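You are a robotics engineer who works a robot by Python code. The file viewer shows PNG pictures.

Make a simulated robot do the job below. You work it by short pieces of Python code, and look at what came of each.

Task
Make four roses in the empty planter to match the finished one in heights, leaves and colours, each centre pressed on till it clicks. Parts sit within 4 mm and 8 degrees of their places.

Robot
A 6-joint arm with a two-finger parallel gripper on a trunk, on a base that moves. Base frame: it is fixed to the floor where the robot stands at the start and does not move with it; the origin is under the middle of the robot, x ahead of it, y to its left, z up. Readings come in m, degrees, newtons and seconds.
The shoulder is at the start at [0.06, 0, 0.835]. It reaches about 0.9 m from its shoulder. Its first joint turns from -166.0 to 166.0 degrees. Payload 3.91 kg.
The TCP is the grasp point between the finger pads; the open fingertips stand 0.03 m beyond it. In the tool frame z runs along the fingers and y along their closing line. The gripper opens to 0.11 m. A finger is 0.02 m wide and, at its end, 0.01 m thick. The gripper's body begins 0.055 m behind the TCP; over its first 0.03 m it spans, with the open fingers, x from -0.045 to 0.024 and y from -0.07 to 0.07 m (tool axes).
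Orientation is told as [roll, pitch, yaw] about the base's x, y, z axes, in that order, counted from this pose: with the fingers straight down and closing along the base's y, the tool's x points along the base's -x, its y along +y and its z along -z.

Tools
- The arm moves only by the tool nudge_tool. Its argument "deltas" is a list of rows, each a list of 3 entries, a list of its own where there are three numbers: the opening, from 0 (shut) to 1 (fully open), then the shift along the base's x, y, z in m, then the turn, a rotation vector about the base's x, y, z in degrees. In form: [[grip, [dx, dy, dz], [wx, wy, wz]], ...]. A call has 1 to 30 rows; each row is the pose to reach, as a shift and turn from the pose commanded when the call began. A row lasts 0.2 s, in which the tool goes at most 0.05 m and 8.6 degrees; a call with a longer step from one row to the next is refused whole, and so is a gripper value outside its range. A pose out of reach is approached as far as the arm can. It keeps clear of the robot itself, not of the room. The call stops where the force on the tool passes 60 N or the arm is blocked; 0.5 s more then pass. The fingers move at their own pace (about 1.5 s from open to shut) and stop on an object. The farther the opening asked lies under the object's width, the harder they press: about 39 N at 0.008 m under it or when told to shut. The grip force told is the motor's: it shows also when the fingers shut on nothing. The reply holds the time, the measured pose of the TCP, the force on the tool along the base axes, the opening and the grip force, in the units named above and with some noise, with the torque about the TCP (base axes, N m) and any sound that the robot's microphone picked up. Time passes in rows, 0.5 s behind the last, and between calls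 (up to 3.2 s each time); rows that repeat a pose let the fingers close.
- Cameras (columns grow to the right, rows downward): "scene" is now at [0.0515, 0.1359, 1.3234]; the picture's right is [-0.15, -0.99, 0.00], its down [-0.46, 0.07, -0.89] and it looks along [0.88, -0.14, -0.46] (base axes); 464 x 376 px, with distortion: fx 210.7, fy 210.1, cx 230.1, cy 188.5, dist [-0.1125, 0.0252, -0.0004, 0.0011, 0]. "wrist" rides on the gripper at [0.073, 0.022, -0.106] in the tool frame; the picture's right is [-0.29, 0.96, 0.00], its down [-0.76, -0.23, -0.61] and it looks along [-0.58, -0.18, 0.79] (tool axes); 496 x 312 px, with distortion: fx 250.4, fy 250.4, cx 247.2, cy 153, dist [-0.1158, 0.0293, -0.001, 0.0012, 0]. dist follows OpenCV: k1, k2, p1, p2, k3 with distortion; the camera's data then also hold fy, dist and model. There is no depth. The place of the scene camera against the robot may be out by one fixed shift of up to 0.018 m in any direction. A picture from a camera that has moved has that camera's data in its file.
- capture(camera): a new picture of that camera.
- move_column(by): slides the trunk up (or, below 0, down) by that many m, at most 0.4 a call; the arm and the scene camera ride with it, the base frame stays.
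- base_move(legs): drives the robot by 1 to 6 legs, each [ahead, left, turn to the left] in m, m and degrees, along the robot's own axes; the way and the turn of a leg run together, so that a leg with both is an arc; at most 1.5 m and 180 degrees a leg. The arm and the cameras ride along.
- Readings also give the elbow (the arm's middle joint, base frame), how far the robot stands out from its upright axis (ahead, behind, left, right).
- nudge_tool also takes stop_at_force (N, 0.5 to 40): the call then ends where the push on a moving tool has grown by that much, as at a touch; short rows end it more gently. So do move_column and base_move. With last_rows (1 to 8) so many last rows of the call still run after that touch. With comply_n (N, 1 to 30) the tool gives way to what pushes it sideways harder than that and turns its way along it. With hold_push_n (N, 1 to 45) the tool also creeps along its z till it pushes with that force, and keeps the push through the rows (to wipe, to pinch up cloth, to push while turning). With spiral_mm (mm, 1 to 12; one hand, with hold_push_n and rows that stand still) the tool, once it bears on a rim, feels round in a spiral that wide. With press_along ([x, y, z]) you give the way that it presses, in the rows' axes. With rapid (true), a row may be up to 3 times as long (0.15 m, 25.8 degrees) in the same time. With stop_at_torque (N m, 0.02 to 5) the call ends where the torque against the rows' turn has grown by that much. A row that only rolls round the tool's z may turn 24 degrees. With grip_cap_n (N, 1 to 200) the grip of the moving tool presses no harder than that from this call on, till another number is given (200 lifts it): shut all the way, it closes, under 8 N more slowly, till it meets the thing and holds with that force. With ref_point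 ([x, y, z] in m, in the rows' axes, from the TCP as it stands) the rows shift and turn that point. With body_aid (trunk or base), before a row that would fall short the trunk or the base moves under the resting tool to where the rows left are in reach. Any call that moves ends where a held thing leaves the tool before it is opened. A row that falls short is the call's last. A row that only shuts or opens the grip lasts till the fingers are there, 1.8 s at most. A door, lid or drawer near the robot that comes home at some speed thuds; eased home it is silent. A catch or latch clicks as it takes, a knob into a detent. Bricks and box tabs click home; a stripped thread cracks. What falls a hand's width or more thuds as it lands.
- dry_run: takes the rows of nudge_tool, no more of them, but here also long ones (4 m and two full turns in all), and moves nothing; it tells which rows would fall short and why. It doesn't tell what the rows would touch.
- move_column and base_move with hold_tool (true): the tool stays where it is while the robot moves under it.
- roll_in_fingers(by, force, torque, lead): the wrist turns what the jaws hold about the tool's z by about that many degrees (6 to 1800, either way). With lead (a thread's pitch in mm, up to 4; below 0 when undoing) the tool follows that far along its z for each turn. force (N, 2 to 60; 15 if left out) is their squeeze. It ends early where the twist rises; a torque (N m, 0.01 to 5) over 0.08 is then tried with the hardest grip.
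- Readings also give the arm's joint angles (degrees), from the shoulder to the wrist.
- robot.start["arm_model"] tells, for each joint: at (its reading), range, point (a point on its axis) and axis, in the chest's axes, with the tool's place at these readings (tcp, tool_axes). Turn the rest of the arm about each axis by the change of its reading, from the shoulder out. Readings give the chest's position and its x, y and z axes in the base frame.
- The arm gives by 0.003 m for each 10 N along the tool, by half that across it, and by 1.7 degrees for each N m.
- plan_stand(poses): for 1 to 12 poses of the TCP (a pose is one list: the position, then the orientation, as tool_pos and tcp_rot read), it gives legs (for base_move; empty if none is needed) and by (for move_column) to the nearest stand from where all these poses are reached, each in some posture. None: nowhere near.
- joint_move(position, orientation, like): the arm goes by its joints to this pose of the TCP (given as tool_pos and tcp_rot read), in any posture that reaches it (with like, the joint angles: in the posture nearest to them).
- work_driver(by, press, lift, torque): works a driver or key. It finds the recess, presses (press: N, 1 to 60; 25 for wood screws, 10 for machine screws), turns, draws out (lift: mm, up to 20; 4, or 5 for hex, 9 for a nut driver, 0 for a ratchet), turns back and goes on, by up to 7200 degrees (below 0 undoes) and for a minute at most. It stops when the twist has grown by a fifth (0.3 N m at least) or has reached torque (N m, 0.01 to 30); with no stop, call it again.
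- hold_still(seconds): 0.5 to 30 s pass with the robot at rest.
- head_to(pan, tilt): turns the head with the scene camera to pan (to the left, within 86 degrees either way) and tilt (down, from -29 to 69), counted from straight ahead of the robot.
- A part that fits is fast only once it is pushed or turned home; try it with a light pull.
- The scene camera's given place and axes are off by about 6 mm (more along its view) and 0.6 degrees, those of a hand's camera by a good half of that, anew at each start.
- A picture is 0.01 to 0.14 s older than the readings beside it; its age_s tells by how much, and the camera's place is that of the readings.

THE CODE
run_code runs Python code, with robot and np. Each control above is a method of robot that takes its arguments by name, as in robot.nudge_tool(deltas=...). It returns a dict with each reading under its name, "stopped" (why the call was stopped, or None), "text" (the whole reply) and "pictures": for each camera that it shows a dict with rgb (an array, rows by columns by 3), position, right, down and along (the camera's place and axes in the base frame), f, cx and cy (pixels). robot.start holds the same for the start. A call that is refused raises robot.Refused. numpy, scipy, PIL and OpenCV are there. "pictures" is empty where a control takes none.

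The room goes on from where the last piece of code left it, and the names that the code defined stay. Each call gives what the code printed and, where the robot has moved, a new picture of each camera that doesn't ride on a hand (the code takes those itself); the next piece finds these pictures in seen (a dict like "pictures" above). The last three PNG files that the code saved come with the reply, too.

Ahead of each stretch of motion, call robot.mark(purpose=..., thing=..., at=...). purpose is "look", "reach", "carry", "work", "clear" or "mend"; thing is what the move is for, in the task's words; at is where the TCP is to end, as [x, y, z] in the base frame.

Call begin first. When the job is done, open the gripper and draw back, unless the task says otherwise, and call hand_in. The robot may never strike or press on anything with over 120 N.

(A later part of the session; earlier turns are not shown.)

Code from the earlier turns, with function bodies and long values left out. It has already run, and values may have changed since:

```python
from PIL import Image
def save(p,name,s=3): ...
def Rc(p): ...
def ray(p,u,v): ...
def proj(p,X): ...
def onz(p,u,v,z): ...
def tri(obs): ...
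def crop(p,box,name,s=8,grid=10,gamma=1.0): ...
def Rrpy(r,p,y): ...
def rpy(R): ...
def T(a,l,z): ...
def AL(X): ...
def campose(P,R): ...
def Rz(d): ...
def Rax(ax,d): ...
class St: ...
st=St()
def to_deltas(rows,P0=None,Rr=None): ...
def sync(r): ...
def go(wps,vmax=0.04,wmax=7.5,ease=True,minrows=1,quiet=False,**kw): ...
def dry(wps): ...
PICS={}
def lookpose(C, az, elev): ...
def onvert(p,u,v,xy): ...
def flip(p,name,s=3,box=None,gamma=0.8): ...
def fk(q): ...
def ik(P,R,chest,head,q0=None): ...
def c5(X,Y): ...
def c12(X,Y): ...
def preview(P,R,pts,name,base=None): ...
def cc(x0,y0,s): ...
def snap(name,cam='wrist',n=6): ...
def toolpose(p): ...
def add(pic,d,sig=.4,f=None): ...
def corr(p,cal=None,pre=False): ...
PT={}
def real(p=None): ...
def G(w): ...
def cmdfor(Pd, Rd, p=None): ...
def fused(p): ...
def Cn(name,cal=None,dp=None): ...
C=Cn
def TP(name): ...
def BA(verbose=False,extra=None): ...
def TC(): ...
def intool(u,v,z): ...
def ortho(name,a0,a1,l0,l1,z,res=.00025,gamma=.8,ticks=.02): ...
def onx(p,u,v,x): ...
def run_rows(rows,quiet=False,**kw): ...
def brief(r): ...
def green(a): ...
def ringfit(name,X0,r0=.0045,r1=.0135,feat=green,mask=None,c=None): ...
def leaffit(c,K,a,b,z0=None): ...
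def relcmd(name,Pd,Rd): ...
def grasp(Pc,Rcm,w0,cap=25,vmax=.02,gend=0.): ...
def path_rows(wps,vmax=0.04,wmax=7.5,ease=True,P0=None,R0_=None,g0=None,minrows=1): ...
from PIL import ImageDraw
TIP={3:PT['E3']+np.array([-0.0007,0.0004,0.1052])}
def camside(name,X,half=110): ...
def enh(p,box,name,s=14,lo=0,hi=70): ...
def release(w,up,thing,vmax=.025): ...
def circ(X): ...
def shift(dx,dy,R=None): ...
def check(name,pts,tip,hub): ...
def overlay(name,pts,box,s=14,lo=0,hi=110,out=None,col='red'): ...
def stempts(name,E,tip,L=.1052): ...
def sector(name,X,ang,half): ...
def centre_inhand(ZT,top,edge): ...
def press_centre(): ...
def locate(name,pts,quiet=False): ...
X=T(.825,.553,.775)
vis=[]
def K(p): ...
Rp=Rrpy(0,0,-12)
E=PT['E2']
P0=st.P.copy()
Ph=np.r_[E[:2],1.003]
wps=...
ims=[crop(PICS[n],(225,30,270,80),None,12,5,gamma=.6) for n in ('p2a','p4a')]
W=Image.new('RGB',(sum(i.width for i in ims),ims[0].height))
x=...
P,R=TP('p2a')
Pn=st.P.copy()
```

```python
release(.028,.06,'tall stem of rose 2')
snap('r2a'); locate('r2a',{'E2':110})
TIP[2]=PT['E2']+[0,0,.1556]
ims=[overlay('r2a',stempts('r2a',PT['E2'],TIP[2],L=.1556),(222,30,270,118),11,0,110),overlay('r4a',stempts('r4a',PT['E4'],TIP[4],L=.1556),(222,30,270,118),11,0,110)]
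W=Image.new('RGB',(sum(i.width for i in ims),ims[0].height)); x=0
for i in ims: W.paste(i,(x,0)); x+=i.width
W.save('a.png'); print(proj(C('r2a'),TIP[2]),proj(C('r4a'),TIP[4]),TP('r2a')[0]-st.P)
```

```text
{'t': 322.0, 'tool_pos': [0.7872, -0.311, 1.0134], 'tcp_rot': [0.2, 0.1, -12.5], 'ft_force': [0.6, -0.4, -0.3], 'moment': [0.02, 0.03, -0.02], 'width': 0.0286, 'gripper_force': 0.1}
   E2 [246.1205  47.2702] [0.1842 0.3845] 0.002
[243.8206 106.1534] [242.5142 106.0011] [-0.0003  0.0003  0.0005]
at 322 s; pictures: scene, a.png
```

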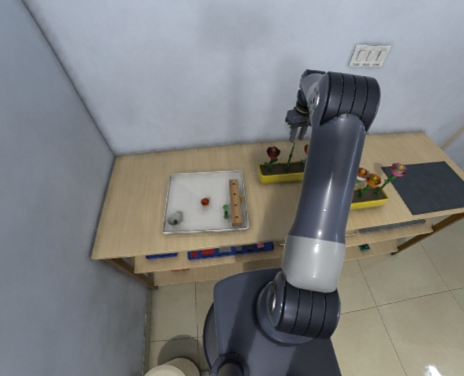

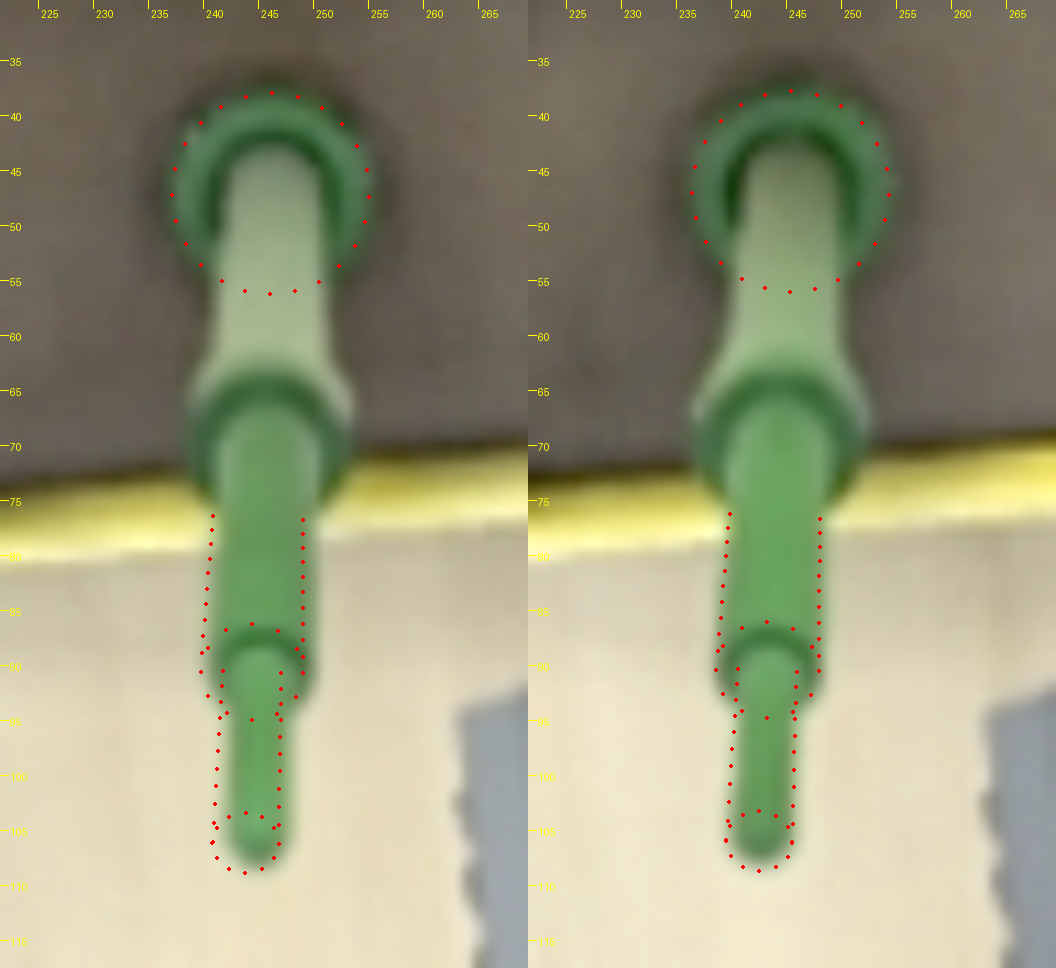

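```python
TIP[2]=onz(C('r2a'),244.9,105.9,TIP[2][2]); print(TIP[2]-PT['E2'])
crop(PICS['c3a'],(365,10,490,90),'a.png',8,gamma=.7)
crop(PICS['g0c'],(255,15,325,100),'b.png',10,gamma=.7)
crop(PICS['i3a'],(270,75,350,175),'c.png',9,gamma=.7)
print(PICS['i3a']['read'])
for n in ('l2b','l2c','l2d','l3e','l3f','l3g','l3h','l3i'): print(n,AL(TP(n)[0]),rpy(PICS[n]['cmd'][1]),PICS[n]['read'][2])
```

```text
[0.0002 0.0007 0.1556]
([0.9688, 0.1678, 0.8492], [0.0, 0.2, 7.5], 0.0499)
l2b [0.876  0.5306 0.7962] [ 0.   0.  72.5] 0.0282
l2c [0.8768 0.5314 0.7951] [ 0.   0.  72.5] 0.014
l2d [0.8441 0.1146 0.9606] [ 0.  0. 89.] 0.014
l3e [0.8563 0.3086 0.7979] [ 0.      0.     49.3075] 0.0281
l3f [0.8559 0.3072 0.7986] [ 0.      0.     49.3075] 0.0141
l3g [ 0.845  -0.1228  1.0105] [ 0.  0. 89.] 0.0141
l3h [ 0.8442 -0.1238  0.9844] [ 0.  0. 89.] 0.0141
l3i [ 0.8448 -0.1229  0.9346] [ 0.  0. 89.] 0.0141
at 322 s; pictures: a.png, b.png, c.png
```

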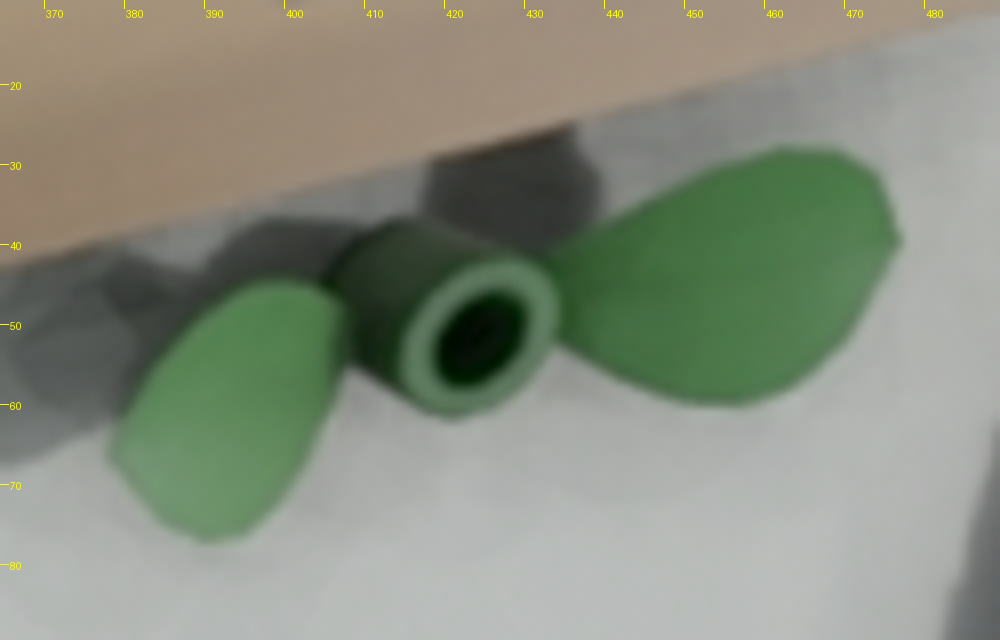

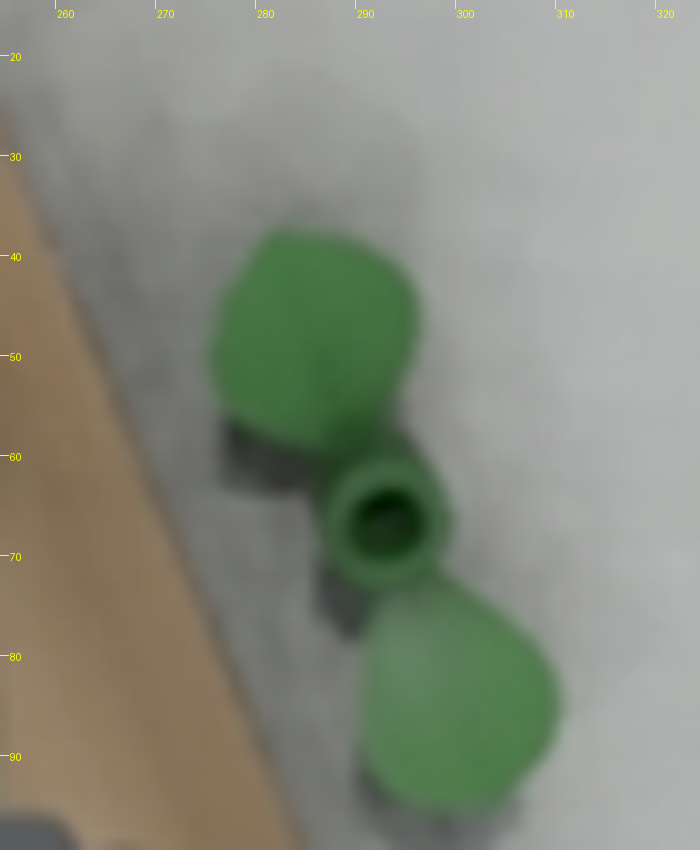

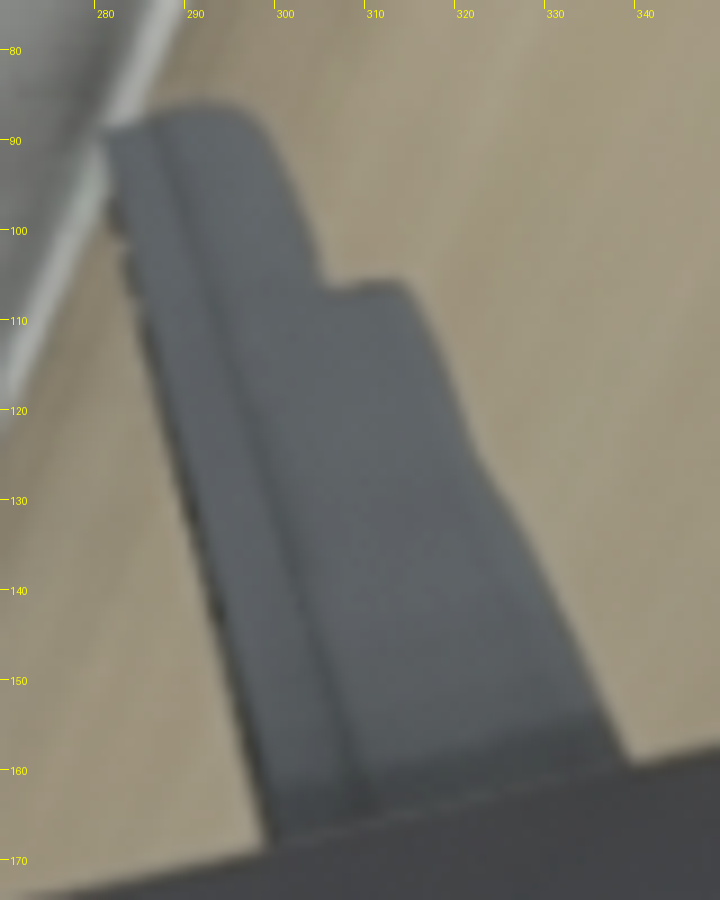

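```python
tc=TC()
def onx(c,u,v,x):
    o,d=ray(c,u,v); return o+d*(x-o[0])/d[0]
for uv in ((281,89),(298,88.5),(305.5,106.3),(314.5,105.7),(322.5,125),(339.5,159.5),(299,168.5)): print(uv,(onx(tc,*uv,.01)*1000).round(1))
KL,e=tri([(C('c3a'),424.6,51.7),(C('g0c'),293.2,66.8)]); print(AL(KL),e)
print(AL(onz(C('c3a'),424.6,51.7,.778)),AL(onz(C('g0c'),293.2,66.8,.778)))
KL2=onz(C('c3a'),424.6,51.7,.778)
print(leaffit(C('c3a'),KL2,(378,66.5),(477.3,39.5)))
for uv in ((365,42.7),(420,29),(470,16.3)): print('edge',AL(onz(C('c3a'),*uv,.791)))
for uv in ((255,27),(270,64),(284.5,99)): print('edge',AL(onz(C('g0c'),*uv,.791)))
print(AL(onz(C('c3a'),201.5,88,.791)),AL(onz(C('c3a'),299,59.7,.791)))
```

```text
(281, 89) [10.  25.9 29.4]
(298, 88.5) [10.  35.1 24. ]
(305.5, 106.3) [10.  35.3  1.8]
(314.5, 105.7) [10.  39.4  0.2]
(322.5, 125) [ 10.   39.  -17.7]
(339.5, 159.5) [ 10.   39.5 -41.2]
(299, 168.5) [ 10.   25.2 -41.1]
[0.6749 0.3296 0.7794] [0.0003 0.0003]
[0.6739 0.33   0.778 ] [0.6755 0.3299 0.778 ]
(np.float64(-25.64376176924392), np.float64(0.03494201285102385), np.float64(0.003108993740832955), array([ 0.1311, -0.2951,  0.132 , -0.2373]))
edge [0.72  0.306 0.791]
edge [0.685 0.308 0.791]
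edge [0.6541 0.3097 0.791 ]
edge [0.6183 0.3126 0.791 ]
edge [0.6572 0.3099 0.791 ]
edge [0.6999 0.3076 0.791 ]
[0.8306 0.2999 0.791 ] [0.7626 0.3034 0.791 ]
at 322 s; pictures: none, as the robot has not moved
```

```python
KL=T(.6748,.3299,.778); Rl=Rrpy(0,0,-26.4)
Pa=np.r_[(KL+Rl@np.array([0,.0018,0]))[:2],.826]; print(AL(Pa))
wps=[(T(.80,.12,1.008),Rrpy(0,0,-16),None),(T(.70,.30,.92),Rrpy(0,0,-25),G(.022)),(np.r_[Pa[:2],.865],Rl,None),(Pa,None,None,.02)]
print(dry(wps))
robot.mark(purpose='reach',thing='leaf pair for rose 2',at=list(np.r_[Pa[:2],.798]))
go(wps)
snap('l4a'); print(proj(C('l4a'),KL),TP('l4a')[0]-st.P)
crop(PICS['l4a'],(190,40,300,150),'a.png',9,gamma=.7); crop(PICS['l4a'],(0,0,496,312),'b.png',2,0)
```

```text
[0.6749 0.3317 0.826 ]
every row is in reach
{'t': 325.2, 'tool_pos': [0.7523, 0.0304, 0.8263], 'tcp_rot': [0.3, 0.1, -26.4], 'ft_force': [-0.4, -0.3, 0.8], 'moment': [0.02, 0.0, 0.01], 'width': 0.0222, 'gripper_force': 0.0}
[239.4907 104.075 ] [ 0.0002  0.0016 -0.0004]
at 325 s; pictures: scene, a.png, b.png
```

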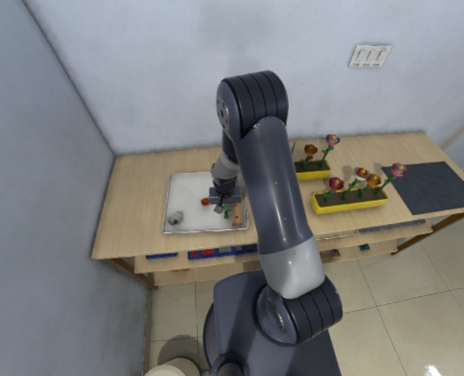

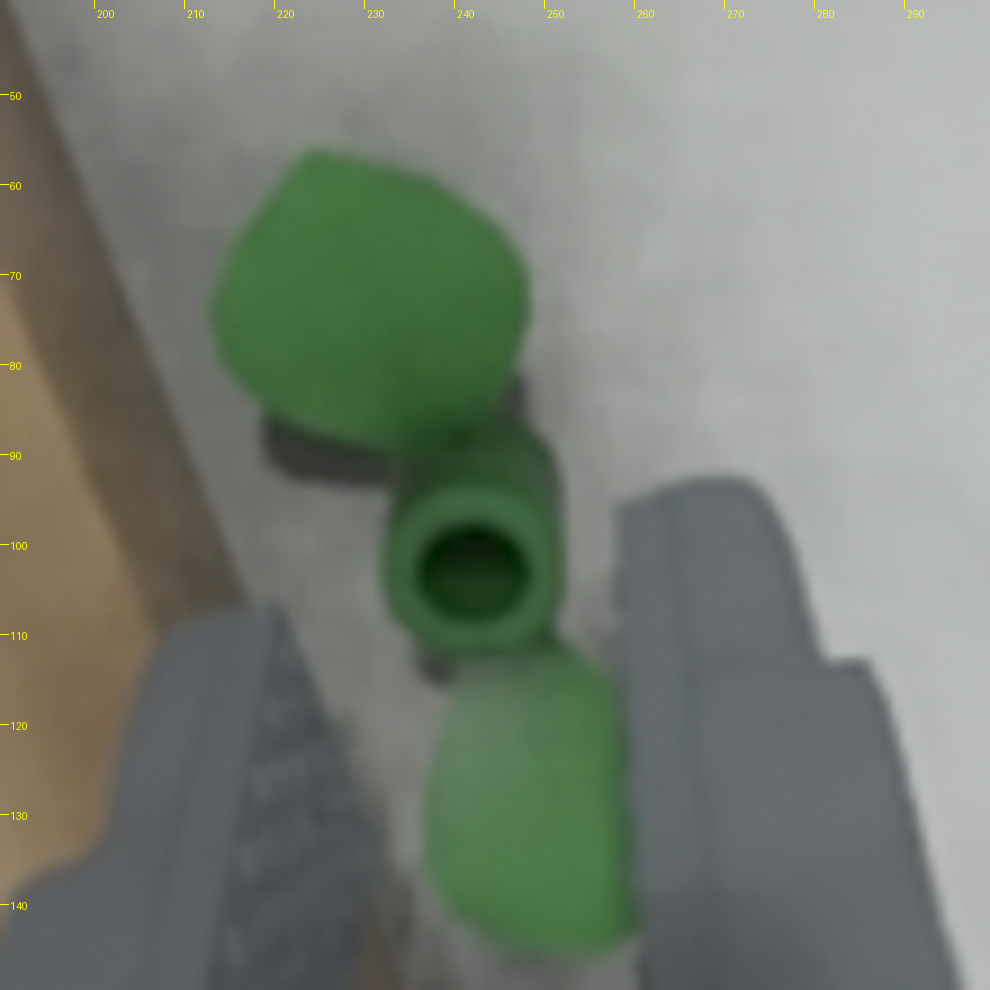

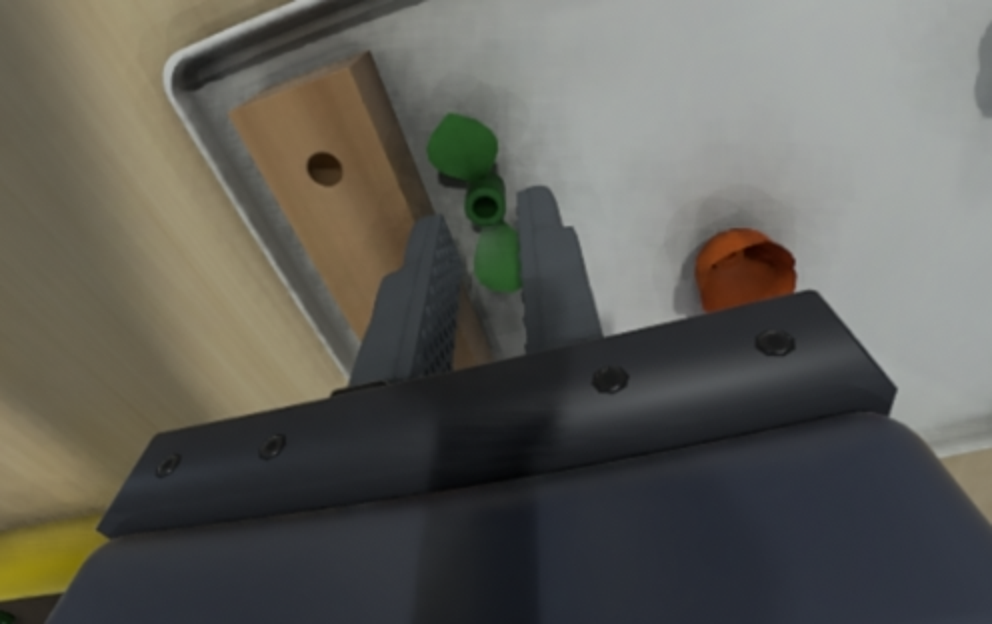

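```python
P,R=TP('l4a'); c=C('l4a')
k=onz(c,242.0,103.0,.778); print('sleeve',(R.T@(k-P)*1000).round(1))
for uv in ((176.5,35),(190.5,72),(207.5,110)): print('top edge',(R.T@(onz(c,*uv,.791)-P)*1000).round(1))
for uv in ((190.3,40),(203,71),(217,106)): print('bottom edge',(R.T@(onz(c,*uv,.762)-P)*1000).round(1))
for uv in ((220,107),(207,111),(201,133),(191,139)): print('finger',(onx(tc,*uv,.01)*1000).round(1))
tip=onz(c,224.3,56.2,.7811); d=tip-k; print(np.degrees(np.arctan2(d[1],d[0]))-180,np.linalg.norm(d[:2]),rpy(R))
ortho('l4a',.63,.72,.295,.36,.772,res=.0001,gamma=.7,ticks=.01).save('a.png')
```

```text
sleeve [-0.3 -1.7 47.6]
top edge [ 55.2 -21.1  34.5]
top edge [ 33.7 -22.2  34.5]
top edge [  7.5 -22.1  34.5]
bottom edge [ 46.2 -23.   63.5]
bottom edge [ 24.1 -23.1  63.5]
bottom edge [ -4.3 -23.4  63.5]
finger [ 10.  -11.9  28.1]
finger [ 10.  -20.4  27.7]
finger [ 10.  -20.1   2.7]
finger [ 10.  -25.3  -0.7]
-26.0398160370284 0.03418060449527564 [  0.3315   0.0463 -26.4122]
at 325 s; pictures: a.png
```

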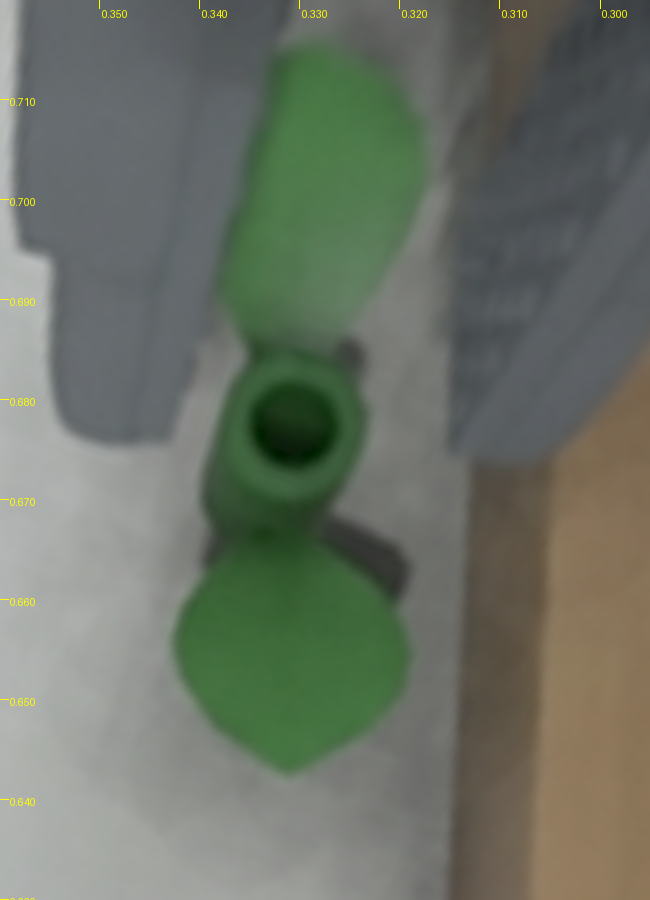

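```python
Pg=np.r_[(st.P+shift(0,.0002))[:2],.7978]
go([(Pg+[0,0,.019],None,None,.003),(Pg,None,None,.004)],ease=False,stop_at_force=3,grip_cap_n=6.5)
snap('l4b'); P,R=TP('l4b'); print(P-st.P,P[2]); crop(PICS['l4b'],(190,55,300,165),'a.png',9,gamma=.7)
```

```text
{'t': 327.6, 'tool_pos': [0.7515, 0.0282, 0.7987], 'tcp_rot': [0.3, 0.1, -26.4], 'ft_force': [0.0, 0.8, 0.0], 'moment': [0.01, 0.01, 0.02], 'width': 0.0222, 'gripper_force': 0.1}
[-0.0003  0.0007  0.0006] 0.7984114248865373
at 328 s; pictures: scene, a.png
```

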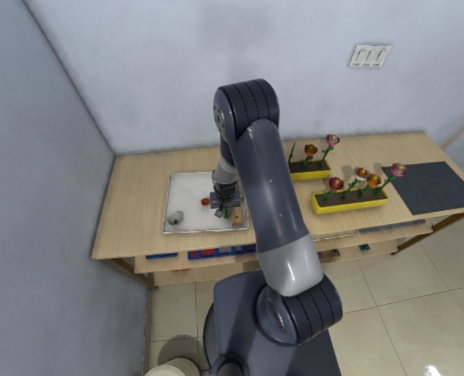

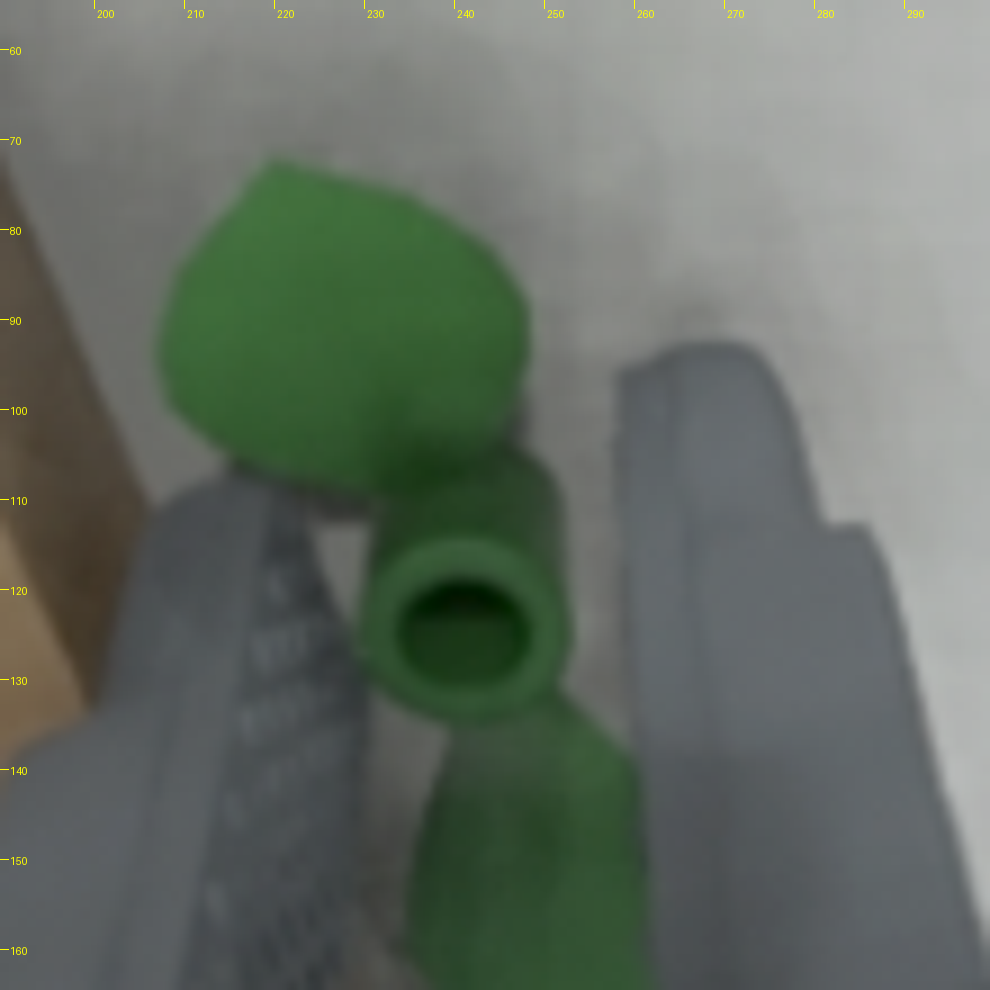

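```python
print(intool(241.1,124.7,.020))
P0=st.P.copy()
run_rows([(P0+shift(0,-.0003),st.R,G(.019)),(P0+shift(0,-.0008),st.R,G(.0165)),(P0+shift(0,-.0008),st.R,G(.013)),(P0+shift(0,-.0008),st.R,G(.009))],grip_cap_n=6.5)
snap('l4c'); P,R=TP('l4c'); print(P-st.P,P[2])
ims=[crop(PICS[n],(200,60,285,165),None,6,gamma=.6) for n in ('l4c','l3f')]
W=Image.new('RGB',(sum(i.width for i in ims),ims[0].height)); x=0
for i in ims: W.paste(i,(x,0)); x+=i.width
W.save('a.png')
```

```text
[-0.0011 -0.0018  0.02  ]
{'t': 329.5, 'tool_pos': [0.7522, 0.0274, 0.7988], 'tcp_rot': [0.0, 0.0, -26.4], 'ft_force': [-0.1, -0.2, -0.3], 'moment': [0.0, 0.01, 0.03], 'width': 0.0138, 'gripper_force': 8.4}
   ['mean force: [0.16, 0.14, 0.3]']
[0.0006 0.0003 0.0007] 0.7984937735382491
at 330 s; pictures: scene, a.png
```

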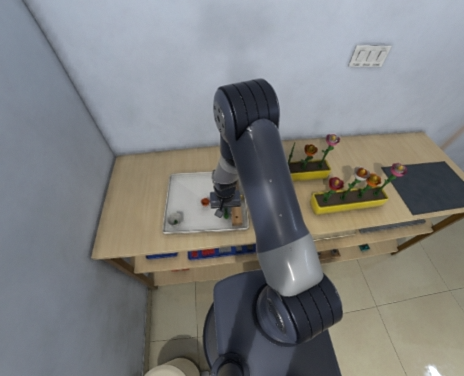

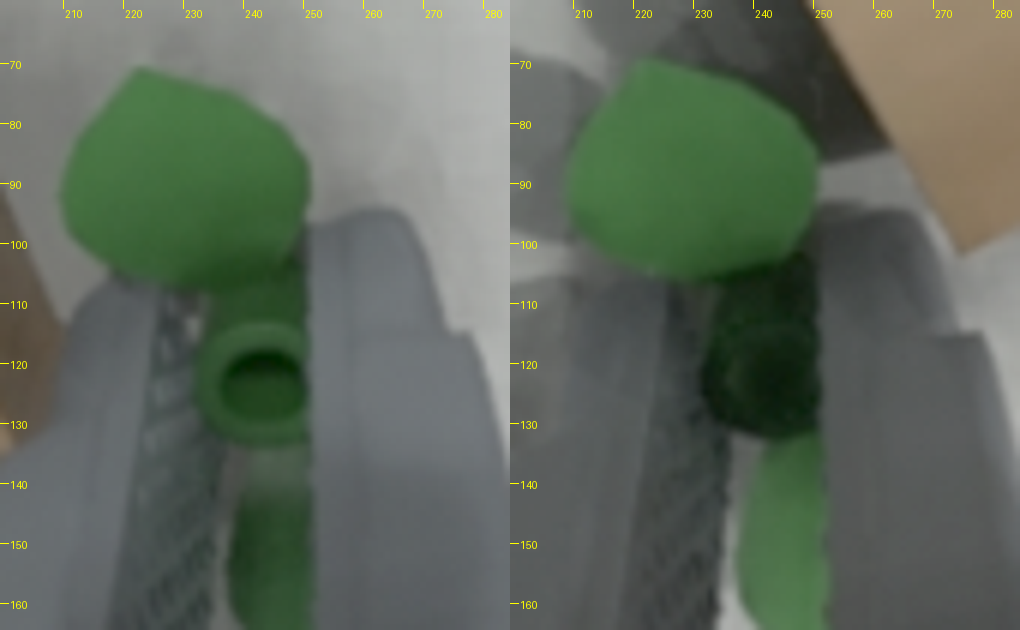

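```python
ZT=.0200; hub0=intool(243.5,123.4,ZT); tp_=intool(222.7,70.5,ZT-.0031); d=tp_-hub0; print(hub0,np.degrees(np.arctan2(d[1],d[0])),np.linalg.norm(d[:2]))
h3=intool(243.4,122.5,.0196); d=intool(222,68.7,.0196-.0031)-h3; print('prev',np.degrees(np.arctan2(d[1],d[0])))
Rp=Rrpy(0,0,-91)
Ph=TIP[2]-Rp@np.r_[hub0[:2],0]; Ph[2]=TIP[2][2]+.005+ZT+.016
P0=st.P.copy()
wps=[(P0+[0,0,.015],None,None,.008),(P0+[0,0,.05],None,None,.02),(T(.74,.25,.95),Rrpy(0,0,-48),None),(T(.80,.14,1.012),Rrpy(0,0,-72),None),(np.r_[Ph[:2],1.022],Rp,None,.033),(Ph,None,None,.007)]
print(dry(wps))
```

```text
[-0.0006 -0.0002  0.02  ] -0.1927946806763193 0.03459300627669247
prev -0.428034193341409
every row is in reach
at 330 s; pictures: scene
```

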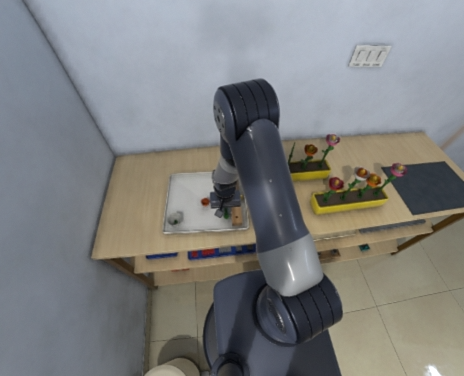

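```python
robot.mark(purpose='carry',thing='leaf pair onto stem 2',at=list(np.r_[Ph[:2],.935]))
go(wps)
snap('l4d'); crop(PICS['l4d'],(0,0,496,312),'b.png',2,0)
t=check('l4d',{'E2':110},TIP[2],hub0)
overlay('l4d',stempts('l4d',PT['E2'],TIP[2],L=.1556),(200,30,285,145),8,0,130,'a.png')
```

```text
{'t': 333.4, 'tool_pos': [0.7881, -0.3111, 1.0119], 'tcp_rot': [0.0, -0.1, -91.1], 'ft_force': [0.6, -0.4, -0.4], 'moment': [0.0, 0.03, 0.0], 'width': 0.0138, 'gripper_force': 8.3}
   E2 [245.5592  47.3523] [ 1.001 -0.818] 0.0017
tip in tool [ 0.2381 -0.4818 40.3327] off [ 0.8533 -0.3009] [  0.2025  -0.0543 -90.8398] real-cmd [ 0.1447 -0.8168 -0.6656]
at 333 s; pictures: scene, b.png, a.png
```

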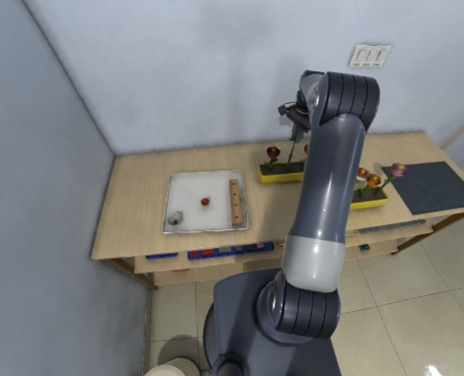

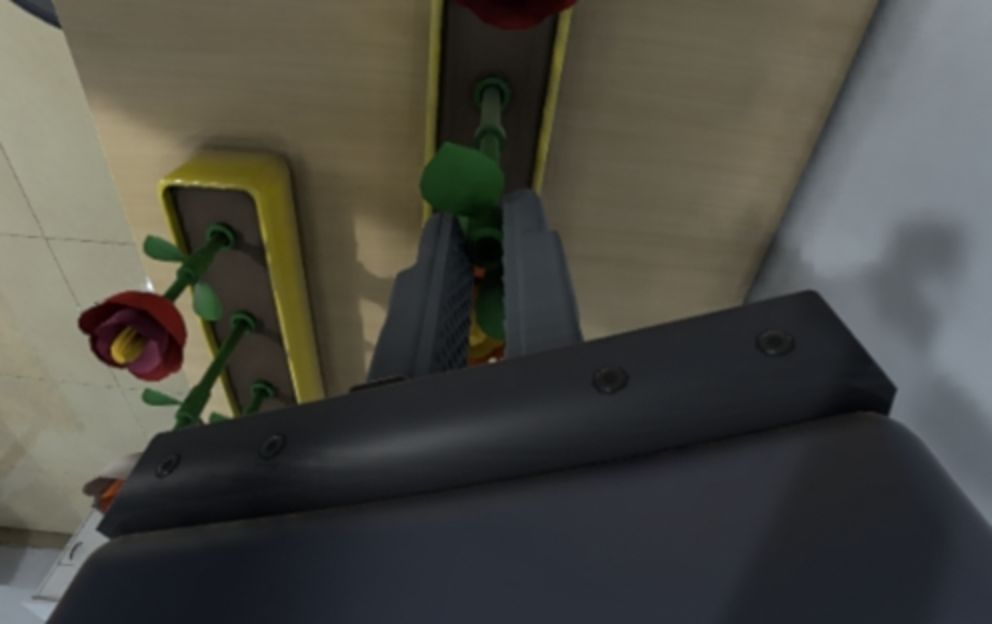

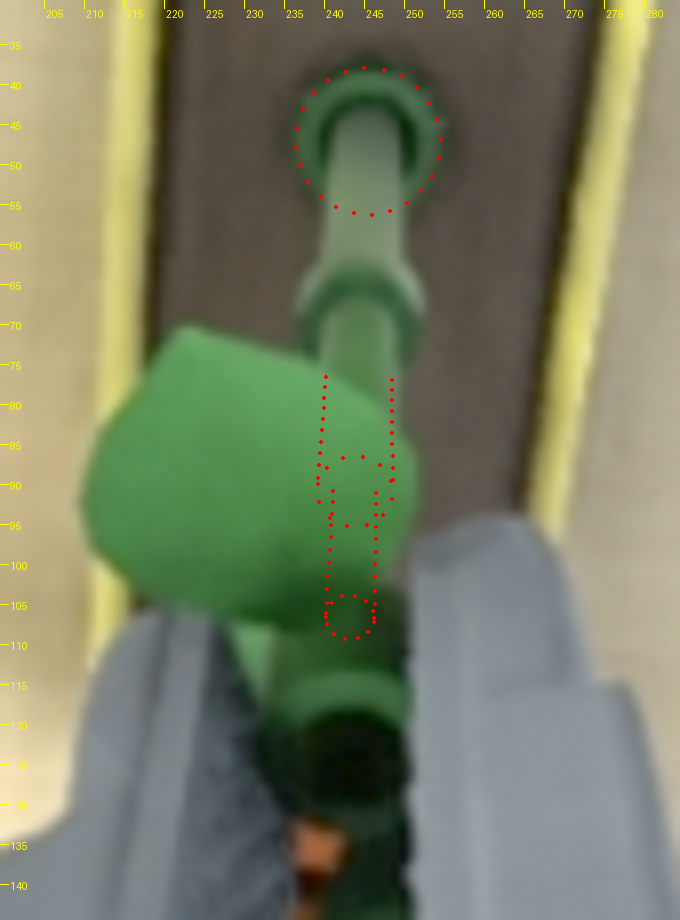

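```python
Pn=st.P+shift(.0004,-.0003)
go([(Pn-[0,0,.003],None,None,.0015),(Pn-[0,0,.009],None,None,.002),(Pn-[0,0,.0265],None,None,.0045)],ease=False,stop_at_force=3.5)
t=check('l4e',{'E2':110},TIP[2],hub0)
ims=[overlay('l4e',stempts('l4e',PT['E2'],TIP[2],L=.1556),(205,35,280,145),7,0,130),overlay('l3h',stempts('l3h',PT['E4'],TIP[4],L=.1556),(205,35,280,145),7,0,130)]
W=Image.new('RGB',(sum(i.width for i in ims),ims[0].height)); x=0
for i in ims: W.paste(i,(x,0)); x+=i.width
W.save('a.png')
```

```text
{'t': 335.6, 'tool_pos': [0.7865, -0.3102, 0.986], 'tcp_rot': [0.1, -0.1, -91.0], 'ft_force': [-0.6, -0.2, -0.5], 'moment': [0.01, 0.01, -0.01], 'width': 0.0138, 'gripper_force': 8.2}
   E2 [246.1597  52.9852] [-0.0641 -0.0945] 0.0009
tip in tool [ 0.2282  0.4301 14.8119] off [0.8434 0.611 ] [  0.1502  -0.0628 -90.9376] real-cmd [-0.3709 -1.2214  0.3109]
at 336 s; pictures: scene, a.png
```

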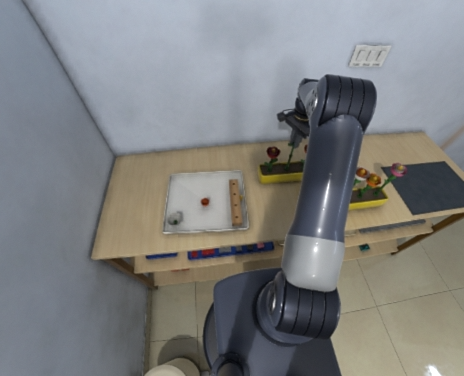

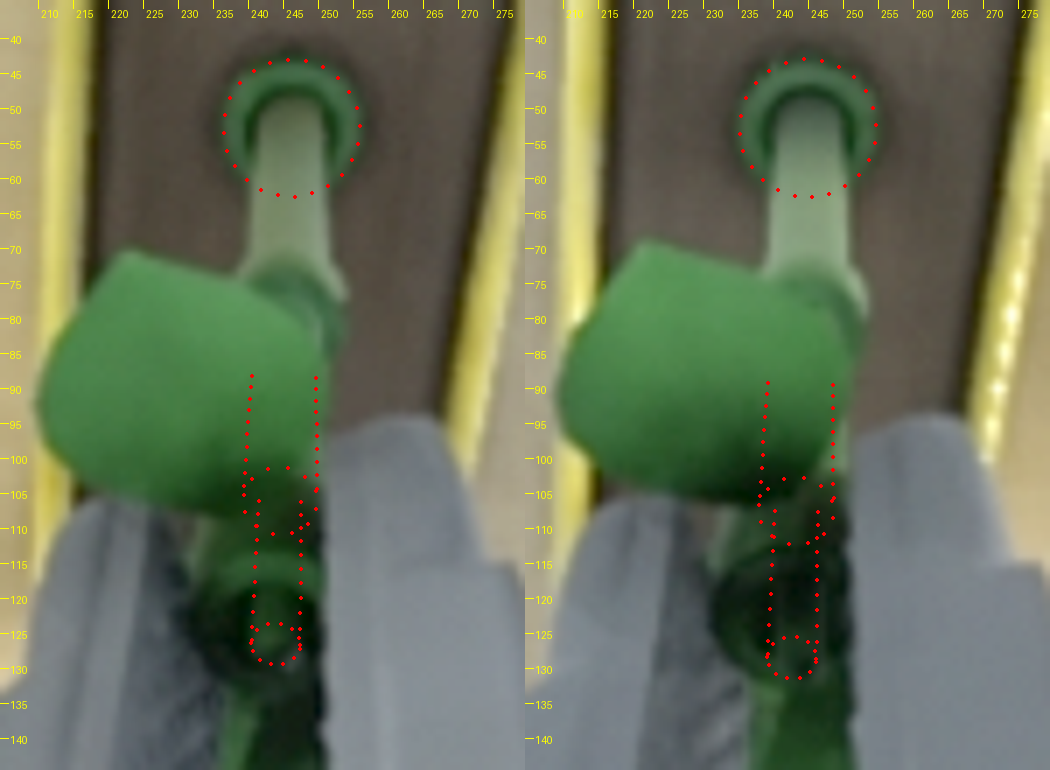

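```python
Pn=st.P+shift(.0005,0)
go([(Pn-[0,0,.001],None,None,.001),(Pn-[0,0,.009],None,None,.0015),(np.r_[Pn[:2],.942],None,None,.005),(np.r_[Pn[:2],.931],None,None,.002)],ease=False,stop_at_force=3.5)
snap('l4f'); print(TP('l4f')[0],st.P,TP('l3i')[0])
ims=[crop(PICS[n],(200,45,290,170),None,6,gamma=.55) for n in ('l4f','l3i')]
W=Image.new('RGB',(sum(i.width for i in ims),ims[0].height)); x=0
for i in ims: W.paste(i,(x,0)); x+=i.width
W.save('a.png')
```

```text
{'t': 339.9, 'tool_pos': [0.7876, -0.31, 0.9361], 'tcp_rot': [0.1, -0.1, -91.0], 'ft_force': [-0.3, 0.0, 0.3], 'moment': [-0.07, 0.01, 0.03], 'width': 0.0138, 'gripper_force': 8.6}
   ["stopped in row 19: the force on the tool changed by as much as was asked; the commanded pose now lies on the row's line, as far along as the tool got"]
[ 0.7878 -0.3102  0.9349] [ 0.787  -0.3089  0.9361] [ 0.7218 -0.4559  0.9346]
at 340 s; pictures: scene, a.png
```

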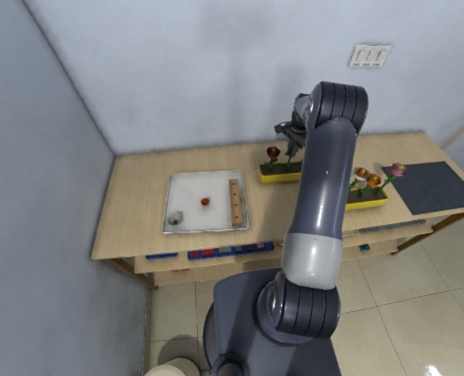

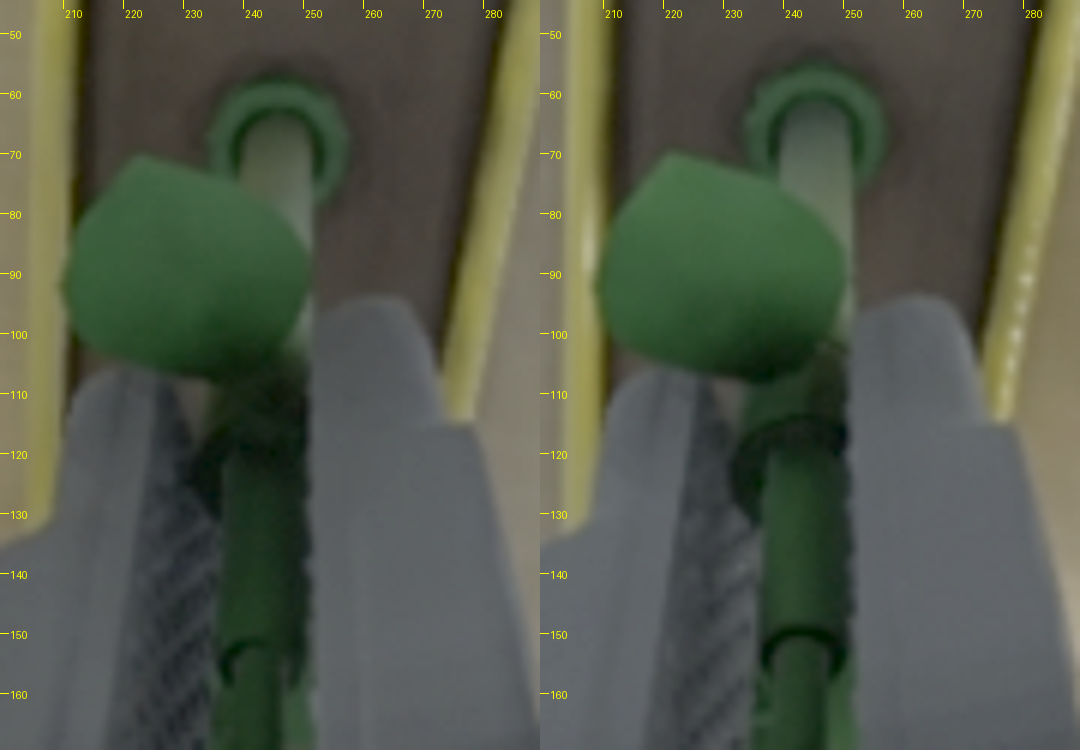

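```python
release(.036,.082,'leaf pair of rose 2')
snap('r2b'); locate('r2b',{'E2':110})
overlay('r2b',stempts('r2b',PT['E2'],TIP[2],L=.1556),(205,30,285,118),11,0,110,'a.png')
print(proj(C('r2b'),TIP[2]),TP('r2b')[0]-st.P)
X=PT['h_wh']; vis=[]
for n,p in PICS.items():
    if p['f']>230:
        c=C(n); u,v=proj(c,X); d=(X-c['position'])@np.array(c['along'])
        if d>0 and 15<u<480 and 10<v<150: vis.append((n,round(u),round(v),round(d,3)))
print(vis)
```

```text
{'t': 342.1, 'tool_pos': [0.7885, -0.3107, 1.0181], 'tcp_rot': [0.0, -0.1, -91.0], 'ft_force': [-0.7, 0.6, 0.0], 'moment': [-0.01, -0.01, 0.0], 'width': 0.0357, 'gripper_force': 0.1}
   E2 [245.2893  43.9548] [1.286  2.2843] 0.089
Traceback (most recent call last):
  File "code162", line 2, in <module>
    snap('r2b'); locate('r2b',{'E2':110})
                 ~~~~~~^^^^^^^^^^^^^^^^^^
  File "code115", line 17, in locate
    s=least_squares(f,np.zeros(3),x_scale=.001); DP[name]=s.x; return ob
  File "code115", line 16, in f
    def f(x): return np.r_[np.concatenate([(proj(Cn(name,None,x),PT[n])-uv)/.15 for n,uv in ob]),x/[.0015,.0015,.0006]]
                           ~~~~~~~~~~~~~~^^^^^^^^^^^^^^^^^^^^^^^^^^^^^^^^^^^^^^^^^^^^^^^^^^^^^^^
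ValueError: need at least one array to concatenate
at 342 s; pictures: scene
```

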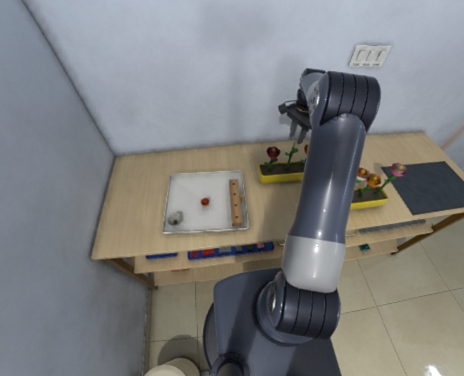

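```python
for s_ in ((50,45),(60,55),(-50,45),(-60,55)):
    print(s_,ringfit('r2b',PT['E2'],r0=.0075,mask=sector('r2b',PT['E2'],*s_)))
overlay('r2b',stempts('r2b',PT['E2'],TIP[2],L=.1556),(205,25,285,118),11,0,110,'a.png')
print(proj(C('r2b'),TIP[2]),TP('r2b')[0]-st.P)
X=PT['h_wh']; vis=[]
for n,p in PICS.items():
    if p['f']>230:
        c=C(n); u,v=proj(c,X); d=(X-c['position'])@np.array(c['along'])
        if d>0 and 15<u<480 and 10<v<150: vis.append((n,round(u),round(v),round(d,3)))
print(vis)
```

```text
(50, 45) (array([245.1103,  44.293 ]), array([0.9615, 1.9759]), np.float64(0.10129222494859885))
(60, 55) (array([245.2952,  43.2848]), array([1.5337, 3.0214]), np.float64(0.1479956514083539))
(-50, 45) (array([245.9358,  45.8785]), array([ 1.3243, -0.0858]), np.float64(0.0006878655189613358))
(-60, 55) (array([245.8713,  45.9792]), array([ 1.2146, -0.1743]), np.float64(0.001100495730235964))
[241.5918 102.6919] [ 0.0016 -0.0023 -0.001 ]
[('mC', 346, 136, np.float64(0.49)), ('g3a', 423, 150, np.float64(0.351)), ('l1b', 369, 11, np.float64(0.114)), ('l1c', 364, 68, np.float64(0.164)), ('l1d', 387, 93, np.float64(0.138)), ('l1e', 385, 90, np.float64(0.138)), ('i2a', 322, 107, np.float64(0.207)), ('i2b', 340, 136, np.float64(0.175)), ('o3a', 423, 39, np.float64(0.168)), ('o3b', 456, 53, np.float64(0.14))]
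at 342 s; pictures: a.png
```

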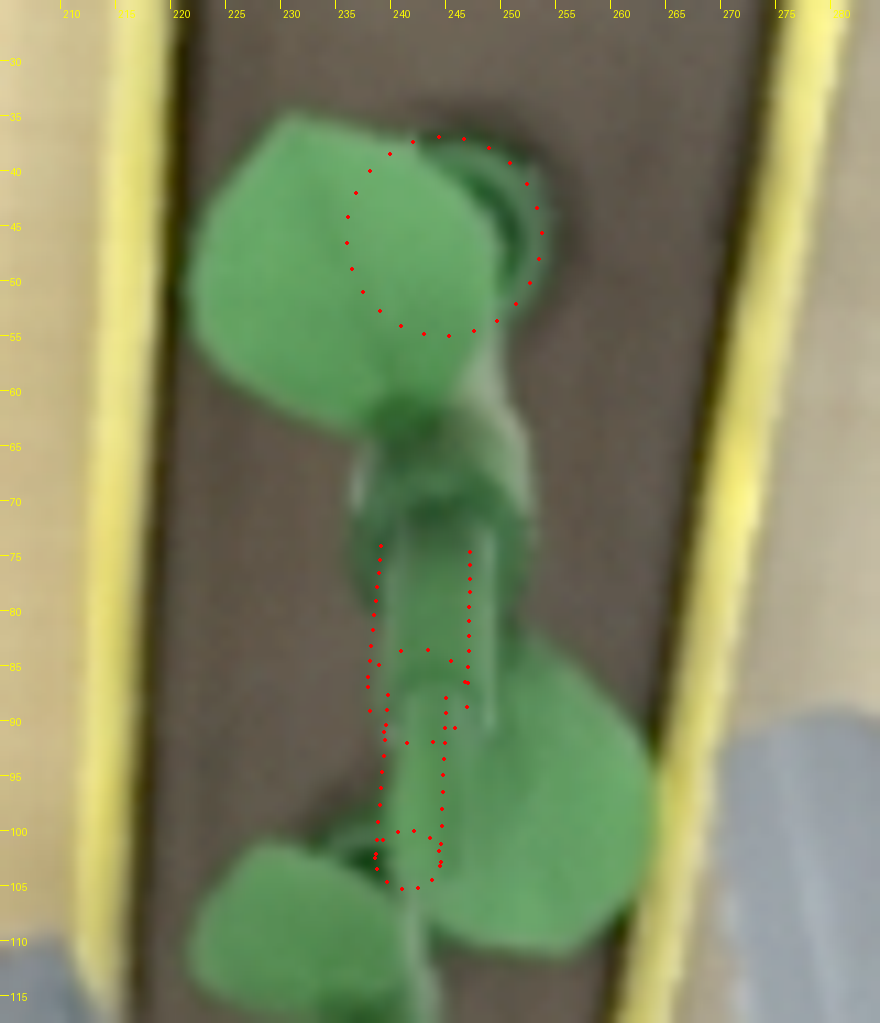

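```python
locate('r2b',{'E2':(-55,52)})
q=dict(PICS['r2b']); 
im=enh(PICS['r2b'],(230,78,258,112),None,24,15,75); d_=ImageDraw.Draw(im)
for u,v in proj(C('r2b'),stempts('r2b',PT['E2'],TIP[2],L=.1556)):
    X_=(u-230+.5)*24;Y_=(v-78+.5)*24; d_.ellipse([X_-2,Y_-2,X_+2,Y_+2],fill='red')
im.save('a.png'); print(proj(C('r2b'),TIP[2]))
Hc=PT['h_wh']; a_,l_,_=AL(Hc)
ims=[ortho(n,a_-.042,a_+.042,l_-.042,l_+.042,.7905,res=.00016,gamma=.7,ticks=.01) for n in ('o3a','l1c','i2a','o3b')]
W=Image.new('RGB',(2*ims[0].width,2*ims[0].height))
for i,m in enumerate(ims): W.paste(m,((i%2)*m.width,(i//2)*m.height))
W.save('b.png')
for n in ('o1a','o2a','o3a'): print(n,AL(PICS[n]['cmd'][0]),rpy(PICS[n]['cmd'][1]))
```

```text
E2 [245.9057  45.9417] [ 1.2672 -0.1451] 0.0009
[243.4131 102.3559]
o1a [0.8095 0.389  0.8552] [ 0.  0. 24.]
o2a [0.8164 0.4797 0.85  ] [ 0.  0. 16.]
o3a [0.6484 0.4033 0.849 ] [  0.   0. -28.]
at 342 s; pictures: a.png, b.png
```

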